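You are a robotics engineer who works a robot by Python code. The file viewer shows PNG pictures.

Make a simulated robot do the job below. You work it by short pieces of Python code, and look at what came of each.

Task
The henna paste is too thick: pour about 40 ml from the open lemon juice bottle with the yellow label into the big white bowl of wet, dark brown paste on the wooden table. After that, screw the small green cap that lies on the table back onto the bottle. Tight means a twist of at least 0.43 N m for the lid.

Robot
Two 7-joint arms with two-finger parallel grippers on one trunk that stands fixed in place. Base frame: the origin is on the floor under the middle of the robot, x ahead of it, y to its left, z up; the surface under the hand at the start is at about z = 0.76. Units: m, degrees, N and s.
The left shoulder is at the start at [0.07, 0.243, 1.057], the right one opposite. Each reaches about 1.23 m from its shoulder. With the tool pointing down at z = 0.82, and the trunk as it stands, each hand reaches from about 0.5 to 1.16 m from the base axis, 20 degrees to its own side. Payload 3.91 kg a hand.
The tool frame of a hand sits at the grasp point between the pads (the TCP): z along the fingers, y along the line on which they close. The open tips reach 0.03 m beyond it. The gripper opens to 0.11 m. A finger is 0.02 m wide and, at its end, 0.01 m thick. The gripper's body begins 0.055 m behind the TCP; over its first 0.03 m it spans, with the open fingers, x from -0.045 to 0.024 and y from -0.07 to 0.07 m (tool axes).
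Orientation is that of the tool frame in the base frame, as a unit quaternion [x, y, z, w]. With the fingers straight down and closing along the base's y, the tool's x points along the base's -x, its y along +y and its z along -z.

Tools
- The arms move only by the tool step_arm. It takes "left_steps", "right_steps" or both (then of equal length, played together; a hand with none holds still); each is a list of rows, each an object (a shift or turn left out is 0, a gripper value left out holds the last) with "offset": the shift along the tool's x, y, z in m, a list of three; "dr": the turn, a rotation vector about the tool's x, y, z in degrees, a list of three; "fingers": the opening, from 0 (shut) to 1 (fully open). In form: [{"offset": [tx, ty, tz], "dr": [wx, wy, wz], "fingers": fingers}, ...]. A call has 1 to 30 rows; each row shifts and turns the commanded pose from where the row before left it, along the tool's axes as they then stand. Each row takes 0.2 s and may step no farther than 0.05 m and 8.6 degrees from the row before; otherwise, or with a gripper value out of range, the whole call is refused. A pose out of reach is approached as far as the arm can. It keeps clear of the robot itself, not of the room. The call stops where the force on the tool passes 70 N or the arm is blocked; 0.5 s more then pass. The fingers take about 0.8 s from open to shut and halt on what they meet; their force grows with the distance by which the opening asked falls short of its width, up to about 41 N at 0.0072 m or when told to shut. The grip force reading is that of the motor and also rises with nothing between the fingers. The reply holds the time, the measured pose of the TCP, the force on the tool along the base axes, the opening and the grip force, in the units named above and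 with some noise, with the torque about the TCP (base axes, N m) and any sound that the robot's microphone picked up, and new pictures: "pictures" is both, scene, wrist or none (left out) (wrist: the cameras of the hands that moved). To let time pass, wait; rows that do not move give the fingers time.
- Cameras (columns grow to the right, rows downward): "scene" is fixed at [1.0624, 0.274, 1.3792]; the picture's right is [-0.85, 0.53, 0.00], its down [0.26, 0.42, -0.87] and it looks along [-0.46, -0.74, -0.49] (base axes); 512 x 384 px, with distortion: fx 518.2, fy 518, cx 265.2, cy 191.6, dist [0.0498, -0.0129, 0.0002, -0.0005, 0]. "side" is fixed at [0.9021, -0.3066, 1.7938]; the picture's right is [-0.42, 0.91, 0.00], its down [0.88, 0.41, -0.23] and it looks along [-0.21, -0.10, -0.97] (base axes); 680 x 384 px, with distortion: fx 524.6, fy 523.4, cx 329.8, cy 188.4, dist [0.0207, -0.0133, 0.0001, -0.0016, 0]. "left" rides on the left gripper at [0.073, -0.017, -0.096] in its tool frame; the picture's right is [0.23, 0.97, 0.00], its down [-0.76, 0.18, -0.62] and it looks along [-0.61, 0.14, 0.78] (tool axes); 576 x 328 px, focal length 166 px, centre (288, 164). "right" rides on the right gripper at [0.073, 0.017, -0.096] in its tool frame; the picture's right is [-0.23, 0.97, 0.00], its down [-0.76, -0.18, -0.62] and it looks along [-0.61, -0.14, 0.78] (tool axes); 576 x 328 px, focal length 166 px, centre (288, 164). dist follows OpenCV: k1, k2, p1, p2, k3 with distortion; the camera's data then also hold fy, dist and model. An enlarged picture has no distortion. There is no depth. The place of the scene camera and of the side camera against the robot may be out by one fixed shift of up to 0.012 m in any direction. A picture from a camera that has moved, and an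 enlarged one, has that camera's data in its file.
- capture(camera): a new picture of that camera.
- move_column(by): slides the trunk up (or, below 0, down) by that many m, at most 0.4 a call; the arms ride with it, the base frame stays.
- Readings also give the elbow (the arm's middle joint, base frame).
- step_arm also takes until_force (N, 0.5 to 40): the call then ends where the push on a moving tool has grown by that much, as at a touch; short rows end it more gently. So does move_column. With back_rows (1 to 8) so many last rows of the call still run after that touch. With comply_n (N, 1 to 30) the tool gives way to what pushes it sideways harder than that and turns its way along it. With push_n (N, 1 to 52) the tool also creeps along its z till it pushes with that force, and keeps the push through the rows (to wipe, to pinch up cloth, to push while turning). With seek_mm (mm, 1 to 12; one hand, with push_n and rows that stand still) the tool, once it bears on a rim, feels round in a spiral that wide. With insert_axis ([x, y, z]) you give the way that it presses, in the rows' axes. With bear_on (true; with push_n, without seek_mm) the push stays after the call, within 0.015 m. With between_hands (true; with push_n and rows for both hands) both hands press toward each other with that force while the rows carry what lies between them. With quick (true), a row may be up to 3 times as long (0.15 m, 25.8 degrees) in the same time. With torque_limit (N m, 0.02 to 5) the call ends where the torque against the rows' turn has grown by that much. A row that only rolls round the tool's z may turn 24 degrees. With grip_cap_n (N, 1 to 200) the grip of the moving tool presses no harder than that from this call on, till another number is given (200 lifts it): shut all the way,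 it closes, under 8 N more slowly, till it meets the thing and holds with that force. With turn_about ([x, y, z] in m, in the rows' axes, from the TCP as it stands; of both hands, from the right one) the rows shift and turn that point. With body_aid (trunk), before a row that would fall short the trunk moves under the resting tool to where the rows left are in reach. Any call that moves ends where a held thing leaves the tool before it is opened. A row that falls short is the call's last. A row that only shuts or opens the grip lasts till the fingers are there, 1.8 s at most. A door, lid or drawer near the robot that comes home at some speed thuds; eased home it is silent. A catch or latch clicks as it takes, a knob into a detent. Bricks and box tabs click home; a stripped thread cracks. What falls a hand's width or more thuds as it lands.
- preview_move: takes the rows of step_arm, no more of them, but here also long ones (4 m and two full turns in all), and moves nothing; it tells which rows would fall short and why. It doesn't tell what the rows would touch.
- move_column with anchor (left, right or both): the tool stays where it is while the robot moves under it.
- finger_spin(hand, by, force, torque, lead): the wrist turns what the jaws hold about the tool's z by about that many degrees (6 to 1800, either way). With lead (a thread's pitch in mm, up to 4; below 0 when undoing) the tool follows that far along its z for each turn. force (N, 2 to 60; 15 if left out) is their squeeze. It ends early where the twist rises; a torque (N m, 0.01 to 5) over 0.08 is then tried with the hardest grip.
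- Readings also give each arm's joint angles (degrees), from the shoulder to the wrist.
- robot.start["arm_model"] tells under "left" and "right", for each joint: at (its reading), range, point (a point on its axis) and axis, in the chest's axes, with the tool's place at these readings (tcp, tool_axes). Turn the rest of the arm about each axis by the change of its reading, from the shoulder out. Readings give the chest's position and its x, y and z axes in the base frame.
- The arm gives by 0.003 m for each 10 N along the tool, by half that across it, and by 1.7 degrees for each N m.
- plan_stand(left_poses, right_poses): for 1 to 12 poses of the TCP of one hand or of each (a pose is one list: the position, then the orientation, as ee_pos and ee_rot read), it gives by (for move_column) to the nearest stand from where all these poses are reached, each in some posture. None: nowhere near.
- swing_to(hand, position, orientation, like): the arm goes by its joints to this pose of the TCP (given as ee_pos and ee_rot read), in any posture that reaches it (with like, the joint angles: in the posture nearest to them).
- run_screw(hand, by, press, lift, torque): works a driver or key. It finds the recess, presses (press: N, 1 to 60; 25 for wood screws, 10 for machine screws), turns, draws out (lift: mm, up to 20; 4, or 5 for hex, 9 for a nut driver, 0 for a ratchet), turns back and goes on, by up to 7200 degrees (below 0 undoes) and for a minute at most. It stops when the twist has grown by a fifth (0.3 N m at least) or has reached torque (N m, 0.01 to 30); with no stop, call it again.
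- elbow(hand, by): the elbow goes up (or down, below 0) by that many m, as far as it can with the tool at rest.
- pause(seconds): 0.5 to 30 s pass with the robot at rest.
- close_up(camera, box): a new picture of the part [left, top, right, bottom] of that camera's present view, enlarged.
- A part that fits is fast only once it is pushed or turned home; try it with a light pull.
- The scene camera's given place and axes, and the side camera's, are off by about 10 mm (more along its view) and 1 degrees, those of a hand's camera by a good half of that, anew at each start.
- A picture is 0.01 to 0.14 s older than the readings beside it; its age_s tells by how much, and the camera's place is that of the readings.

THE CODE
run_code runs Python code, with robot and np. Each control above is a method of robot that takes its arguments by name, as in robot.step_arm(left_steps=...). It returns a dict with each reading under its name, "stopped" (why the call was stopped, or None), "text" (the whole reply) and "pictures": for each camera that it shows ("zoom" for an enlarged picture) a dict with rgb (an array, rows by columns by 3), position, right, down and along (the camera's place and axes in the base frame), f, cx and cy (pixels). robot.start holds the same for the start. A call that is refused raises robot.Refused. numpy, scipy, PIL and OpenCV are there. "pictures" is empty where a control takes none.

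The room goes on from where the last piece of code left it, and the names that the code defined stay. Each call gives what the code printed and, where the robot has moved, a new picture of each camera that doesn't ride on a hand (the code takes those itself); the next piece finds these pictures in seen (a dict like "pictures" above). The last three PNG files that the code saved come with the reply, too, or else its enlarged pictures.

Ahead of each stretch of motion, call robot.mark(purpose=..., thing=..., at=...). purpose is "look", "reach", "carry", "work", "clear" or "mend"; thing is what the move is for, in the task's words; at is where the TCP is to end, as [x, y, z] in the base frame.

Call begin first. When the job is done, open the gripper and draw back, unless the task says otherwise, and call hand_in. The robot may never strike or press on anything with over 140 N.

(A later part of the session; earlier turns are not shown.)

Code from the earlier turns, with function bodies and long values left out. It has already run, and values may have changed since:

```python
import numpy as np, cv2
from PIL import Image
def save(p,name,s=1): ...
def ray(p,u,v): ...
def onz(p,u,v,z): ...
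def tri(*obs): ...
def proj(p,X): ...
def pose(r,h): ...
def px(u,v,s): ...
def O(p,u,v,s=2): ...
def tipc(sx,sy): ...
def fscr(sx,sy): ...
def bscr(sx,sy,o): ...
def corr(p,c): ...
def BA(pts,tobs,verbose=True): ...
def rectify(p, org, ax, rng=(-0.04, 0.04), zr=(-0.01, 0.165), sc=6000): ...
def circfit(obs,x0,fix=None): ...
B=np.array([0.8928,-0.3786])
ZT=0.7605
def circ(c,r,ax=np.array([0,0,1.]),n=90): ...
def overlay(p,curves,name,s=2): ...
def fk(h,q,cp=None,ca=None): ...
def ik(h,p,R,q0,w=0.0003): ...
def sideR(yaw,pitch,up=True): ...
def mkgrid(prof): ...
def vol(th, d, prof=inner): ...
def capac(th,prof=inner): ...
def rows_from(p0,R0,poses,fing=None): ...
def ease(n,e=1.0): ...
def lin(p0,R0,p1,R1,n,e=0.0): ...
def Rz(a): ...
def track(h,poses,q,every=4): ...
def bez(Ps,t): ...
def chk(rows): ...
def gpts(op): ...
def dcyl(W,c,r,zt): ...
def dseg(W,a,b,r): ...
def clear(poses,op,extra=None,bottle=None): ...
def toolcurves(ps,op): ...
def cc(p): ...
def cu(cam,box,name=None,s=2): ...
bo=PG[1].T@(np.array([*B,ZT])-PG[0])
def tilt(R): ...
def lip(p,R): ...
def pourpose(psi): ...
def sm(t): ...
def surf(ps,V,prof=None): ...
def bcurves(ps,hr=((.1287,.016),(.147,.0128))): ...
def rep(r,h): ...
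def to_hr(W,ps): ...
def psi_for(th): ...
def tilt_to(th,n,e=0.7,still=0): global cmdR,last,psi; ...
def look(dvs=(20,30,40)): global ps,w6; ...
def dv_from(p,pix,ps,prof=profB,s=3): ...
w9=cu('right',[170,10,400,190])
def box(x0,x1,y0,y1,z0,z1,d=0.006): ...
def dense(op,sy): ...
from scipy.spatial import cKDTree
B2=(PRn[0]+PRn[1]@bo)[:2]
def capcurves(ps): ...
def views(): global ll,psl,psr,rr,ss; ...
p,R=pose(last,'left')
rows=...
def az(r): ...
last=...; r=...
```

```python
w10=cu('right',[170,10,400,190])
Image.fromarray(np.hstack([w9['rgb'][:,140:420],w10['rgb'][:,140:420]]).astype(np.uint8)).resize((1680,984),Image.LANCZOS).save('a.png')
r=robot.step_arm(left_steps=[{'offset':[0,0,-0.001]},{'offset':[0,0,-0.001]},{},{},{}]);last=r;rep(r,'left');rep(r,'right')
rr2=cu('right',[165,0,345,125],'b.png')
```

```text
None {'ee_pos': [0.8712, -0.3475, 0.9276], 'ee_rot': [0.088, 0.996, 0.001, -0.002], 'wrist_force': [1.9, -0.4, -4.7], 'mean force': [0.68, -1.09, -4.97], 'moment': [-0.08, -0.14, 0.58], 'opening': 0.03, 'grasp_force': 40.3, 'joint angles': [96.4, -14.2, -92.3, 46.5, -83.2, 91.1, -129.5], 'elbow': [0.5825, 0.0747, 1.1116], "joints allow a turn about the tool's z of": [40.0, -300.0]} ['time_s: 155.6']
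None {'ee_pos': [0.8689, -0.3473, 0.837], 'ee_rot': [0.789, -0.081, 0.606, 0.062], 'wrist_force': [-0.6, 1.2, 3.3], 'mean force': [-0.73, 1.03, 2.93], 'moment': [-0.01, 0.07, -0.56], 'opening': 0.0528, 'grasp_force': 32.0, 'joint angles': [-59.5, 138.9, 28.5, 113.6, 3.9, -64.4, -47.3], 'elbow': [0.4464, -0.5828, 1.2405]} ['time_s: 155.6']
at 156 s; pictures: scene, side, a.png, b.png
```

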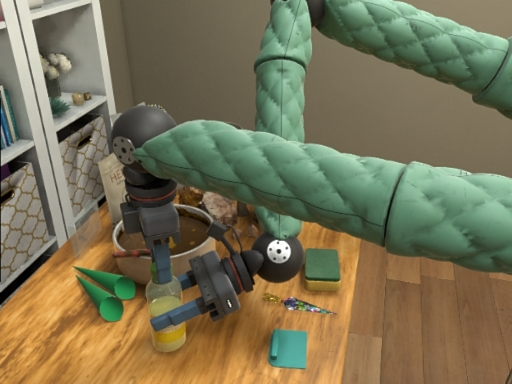

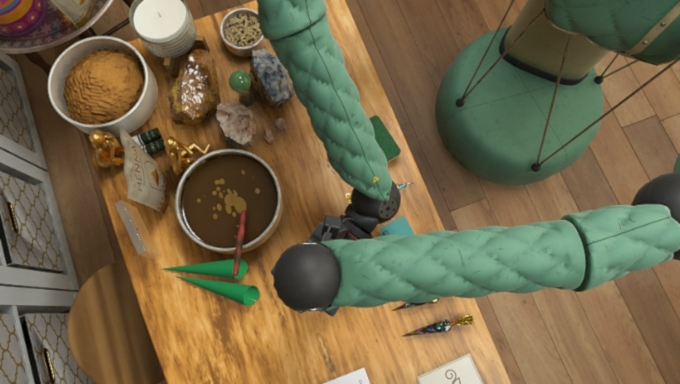

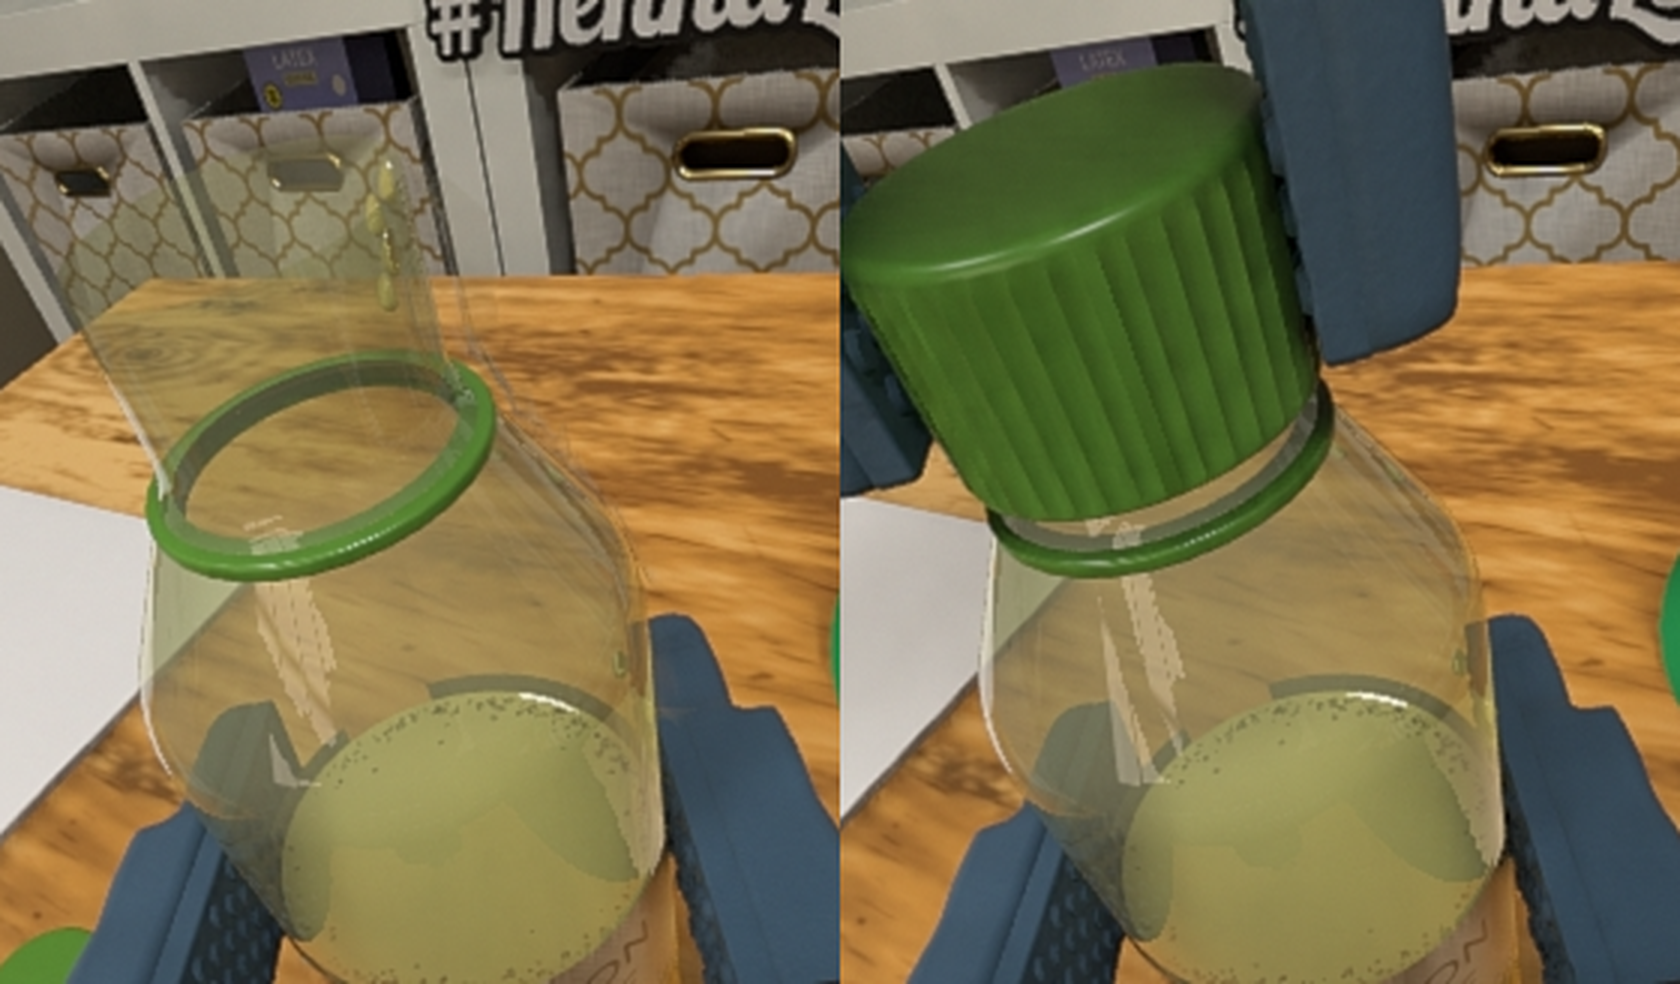

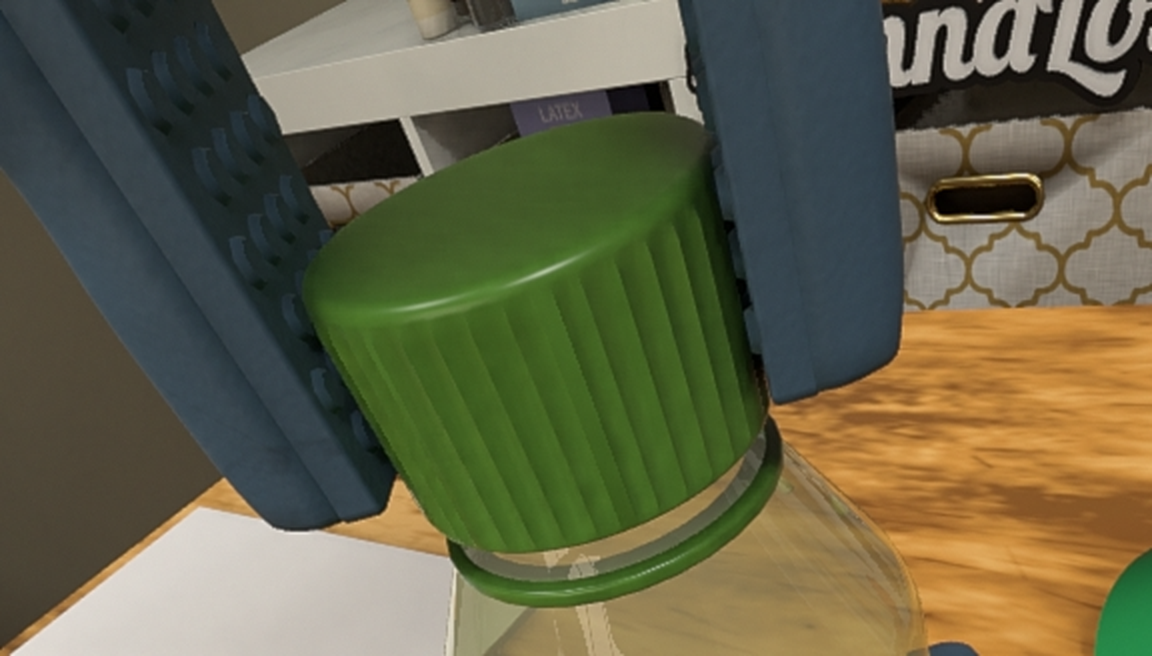

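```python
p,R=pose(last,'left');tg=np.array([0.83,-0.17,1.03])
path=[(bez([p,p+[0,0,0.07],p+[-0.005,0.04,0.10],tg],t),R) for t in ease(12,0.8)]
rows=[{'fingers':0.5}]+rows_from(p,R,path,[.5,.5,.5,.5,.6,.7,.8,.9,1,1,1,1])
pv=robot.preview_move(left_steps=rows)['text'];print(pv,chk(rows[1:]));assert 'every row' in pv
robot.mark(purpose='clear',thing='small green cap',at=[float(v) for v in tg])
r=robot.step_arm(left_steps=rows);last=r;rep(r,'left');rep(r,'right')
psr=pose(r,'right');print(psr[0]+psr[1]@bo,tilt(psr[1]))
cu('scene',[110,250,240,365],'a.png');None
```

```text
every row is in reach (np.float64(0.0304), np.float64(0.0))
None {'ee_pos': [0.831, -0.1713, 1.0303], 'ee_rot': [0.088, 0.996, 0.001, -0.003], 'wrist_force': [0.4, -0.3, -0.4], 'moment': [0.03, 0.01, -0.03], 'opening': 0.11, 'grasp_force': 0.0, 'joint angles': [101.8, 7.8, -88.1, 75.0, -79.8, 96.2, -122.1], 'elbow': [0.599, 0.2768, 1.1691], "joints allow a turn about the tool's z of": [40.0, -320.0]} ['time_s: 159.4']
None {'ee_pos': [0.8697, -0.3468, 0.8351], 'ee_rot': [0.79, -0.074, 0.606, 0.056], 'wrist_force': [0.4, -0.1, 0.0], 'moment': [0.0, -0.05, 0.01], 'opening': 0.0528, 'grasp_force': 31.7, 'joint angles': [-59.5, 138.5, 28.4, 113.5, 2.7, -63.3, -47.1], 'elbow': [0.4479, -0.5898, 1.2399]} ['time_s: 159.4']
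[ 0.87270924 -0.34699946  0.76000004] 0.09715033065835098
at 159 s; pictures: scene, side, a.png
```

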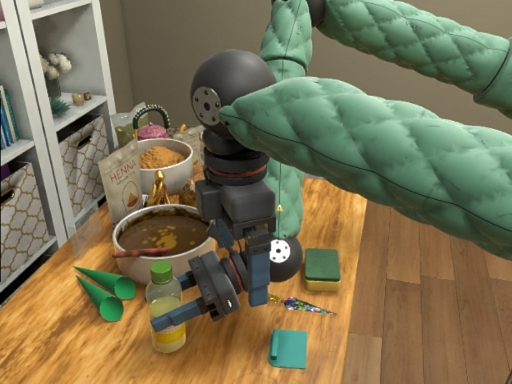

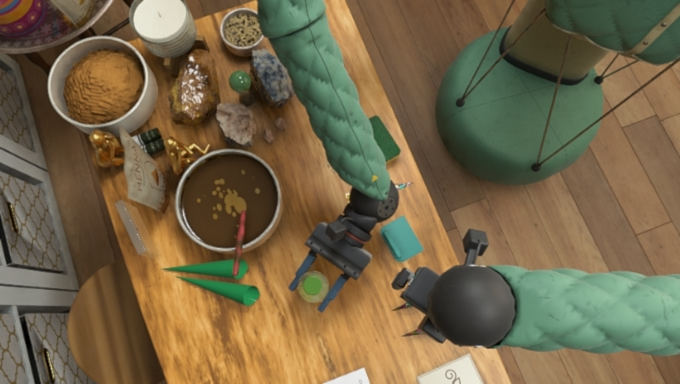

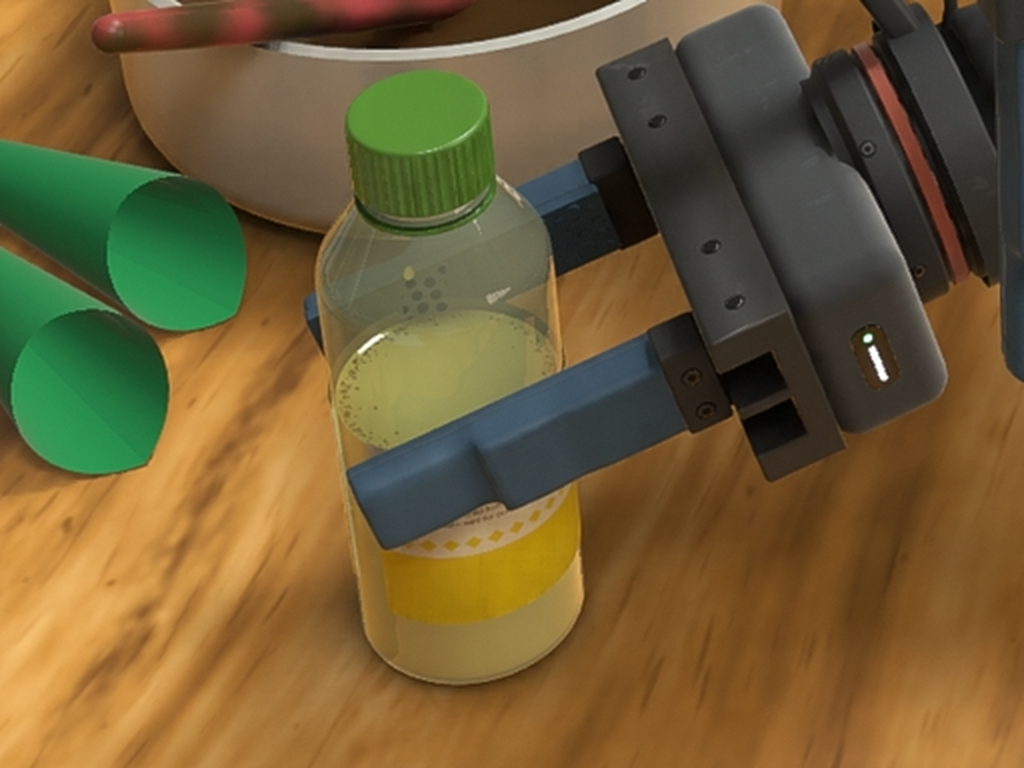

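```python
p,R=pose(last,'right');tg=p-R[:,2]*0.13+[0,-0.015,0.05]
path=[(bez([p,p-R[:,2]*0.07,p-R[:,2]*0.11,tg],t),R) for t in ease(10,0.8)]
rows=[{'fingers':0.85}]+rows_from(p,R,path,1.0)
pl,Rl=pose(last,'left');TL=cKDTree(pl+dense(.11,-1)@Rl.T)
d=TL.query(np.concatenate([a+dense(.11,1)@b.T for a,b in path]))[0].min();cl=clear(path,.11,bottle=B2)
pv=robot.preview_move(right_steps=rows)['text'];print(pv,d,cl);assert 'every row' in pv and d>0.03 and min(cl.values())>0.015
robot.mark(purpose='clear',thing='lemon juice bottle',at=[float(v) for v in tg])
r=robot.step_arm(right_steps=rows);last=r;rep(r,'right')
f1=cu('scene',[60,190,290,365],'a.png')
f2=cu('side',[160,135,380,340],'b.png')
f3=cu('right',[200,20,380,170]);Bf=(psr[0]+psr[1]@bo)[:2]
overlay(f3,[circ([*Bf,ZT+h],.0258) for h in(.0922,.073)],'c.png')
print(np.linalg.norm(Bf-B))
```

```text
every row is in reach 0.09034922623140386 {'table': 0.047, 'bowl': 0.055, 'spat': 0.067, 'rocks': 0.129, 'sponge': 0.042, 'bottle': 0.026}
None {'ee_pos': [0.7454, -0.3402, 0.9198], 'ee_rot': [0.79, -0.075, 0.605, 0.056], 'wrist_force': [0.0, -0.1, 0.4], 'moment': [0.01, -0.04, 0.01], 'opening': 0.1101, 'grasp_force': 0.0, 'joint angles': [-45.6, 131.4, 24.1, 131.6, 6.5, -69.8, -52.8], 'elbow': [0.3559, -0.6425, 1.2931], "joints allow a turn about the tool's z of": [240.0, -130.0]} ['time_s: 162.2']
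0.03744640303966052
at 162 s; pictures: scene, side, a.png, b.png, c.png
```

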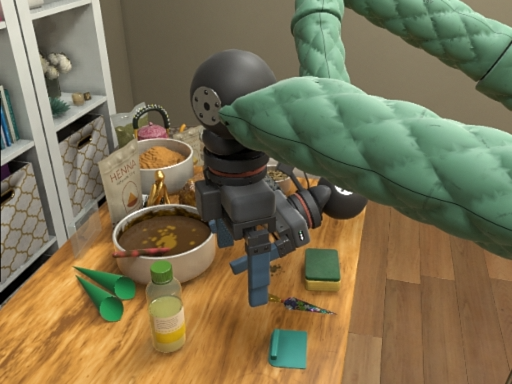

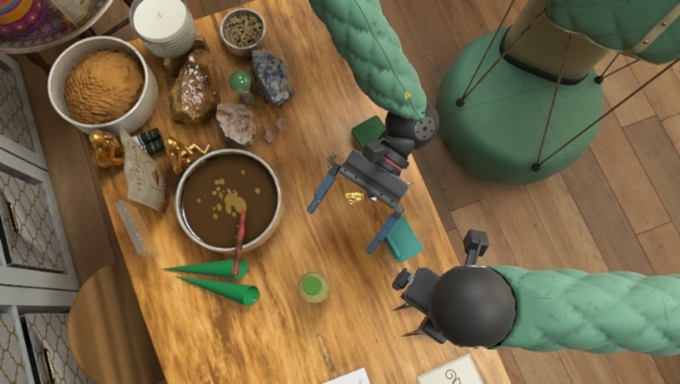

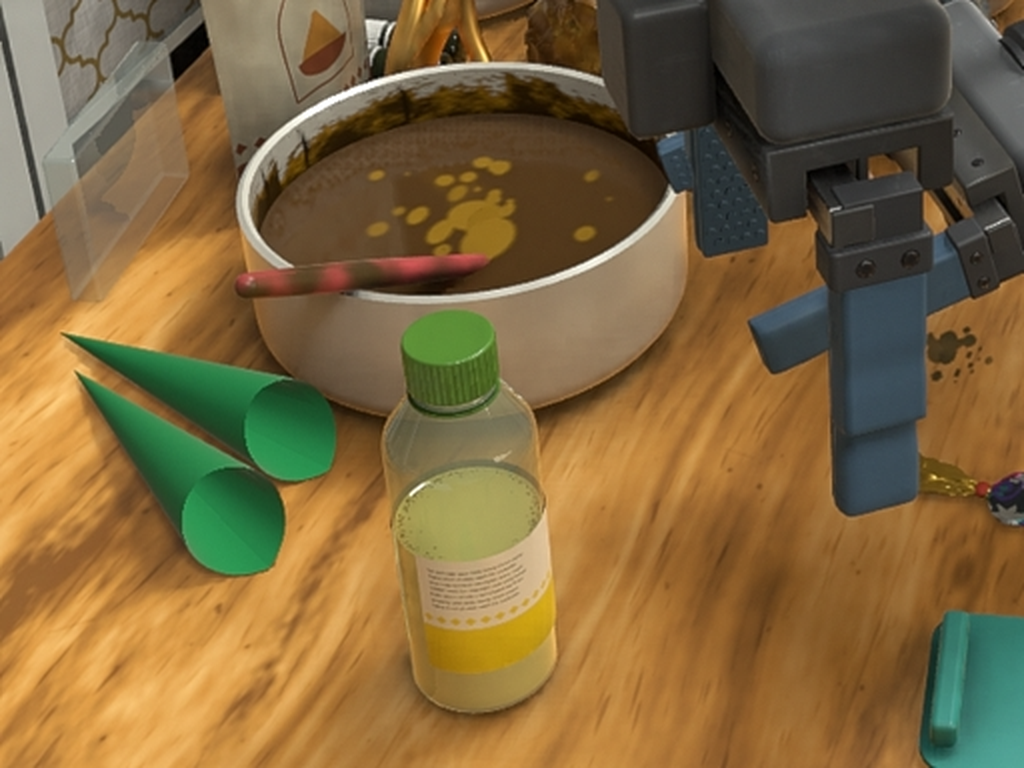

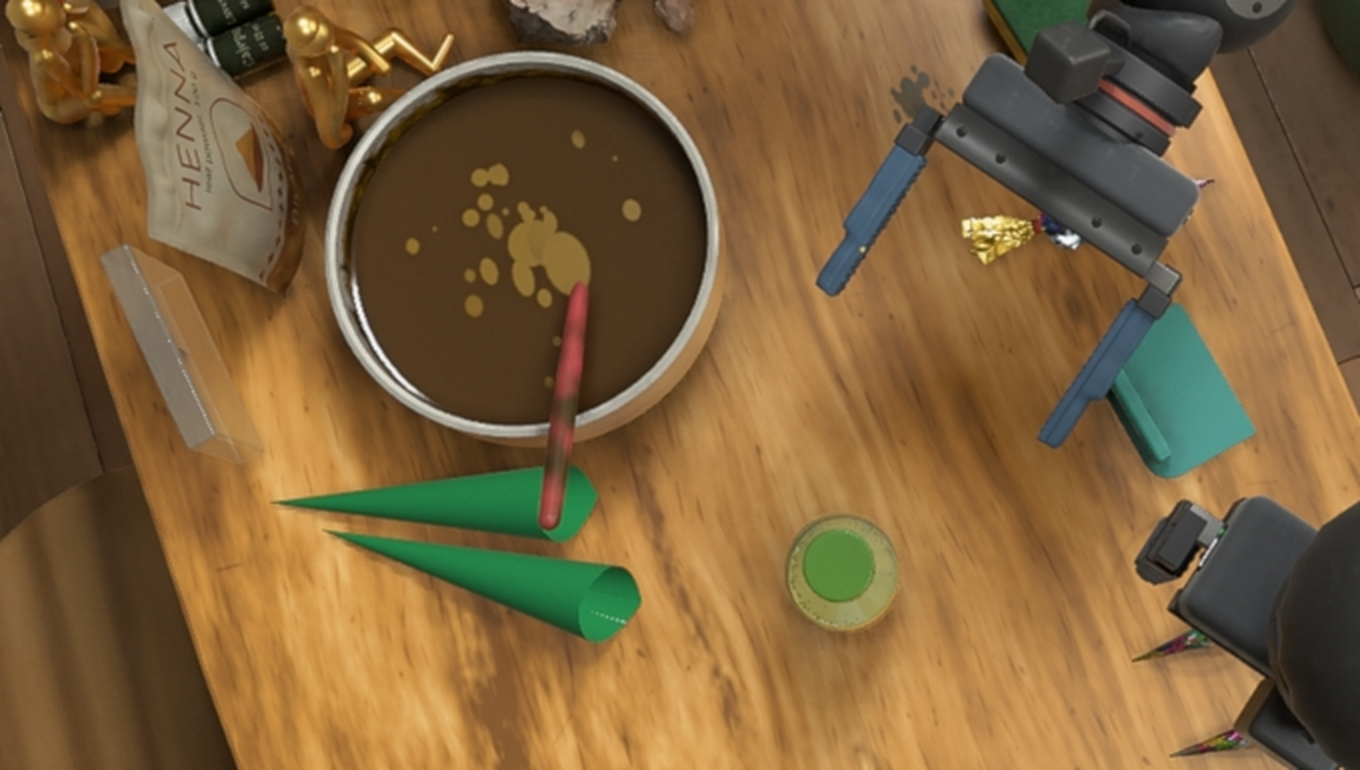

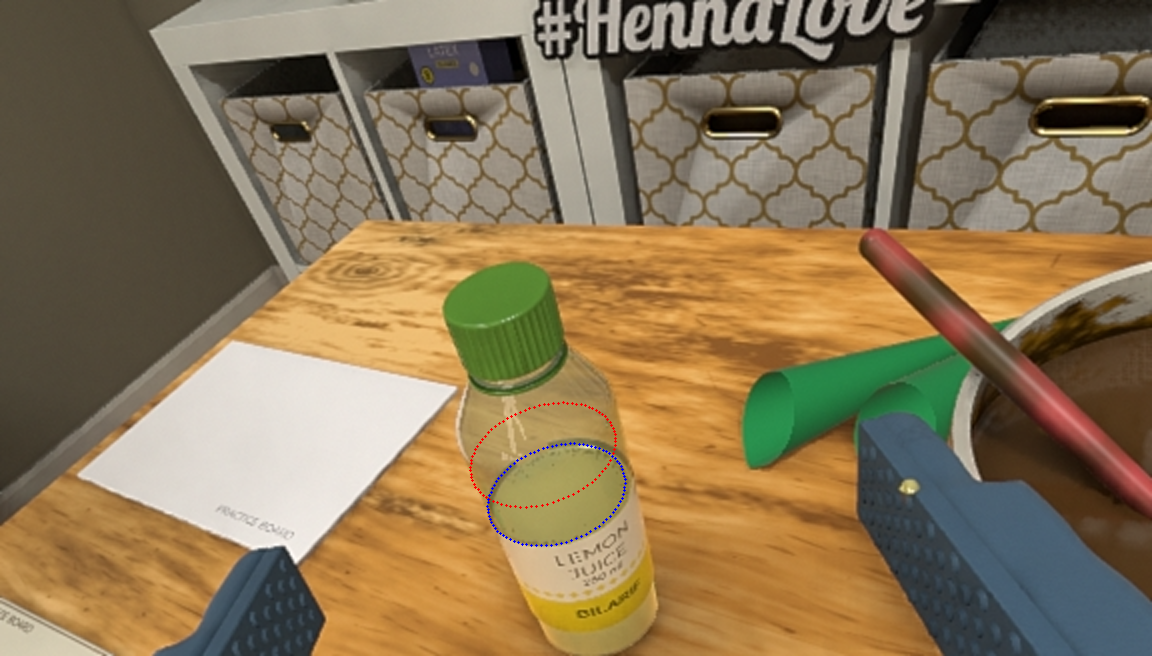

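Request:
hand_in()

```text
Handed in.
```

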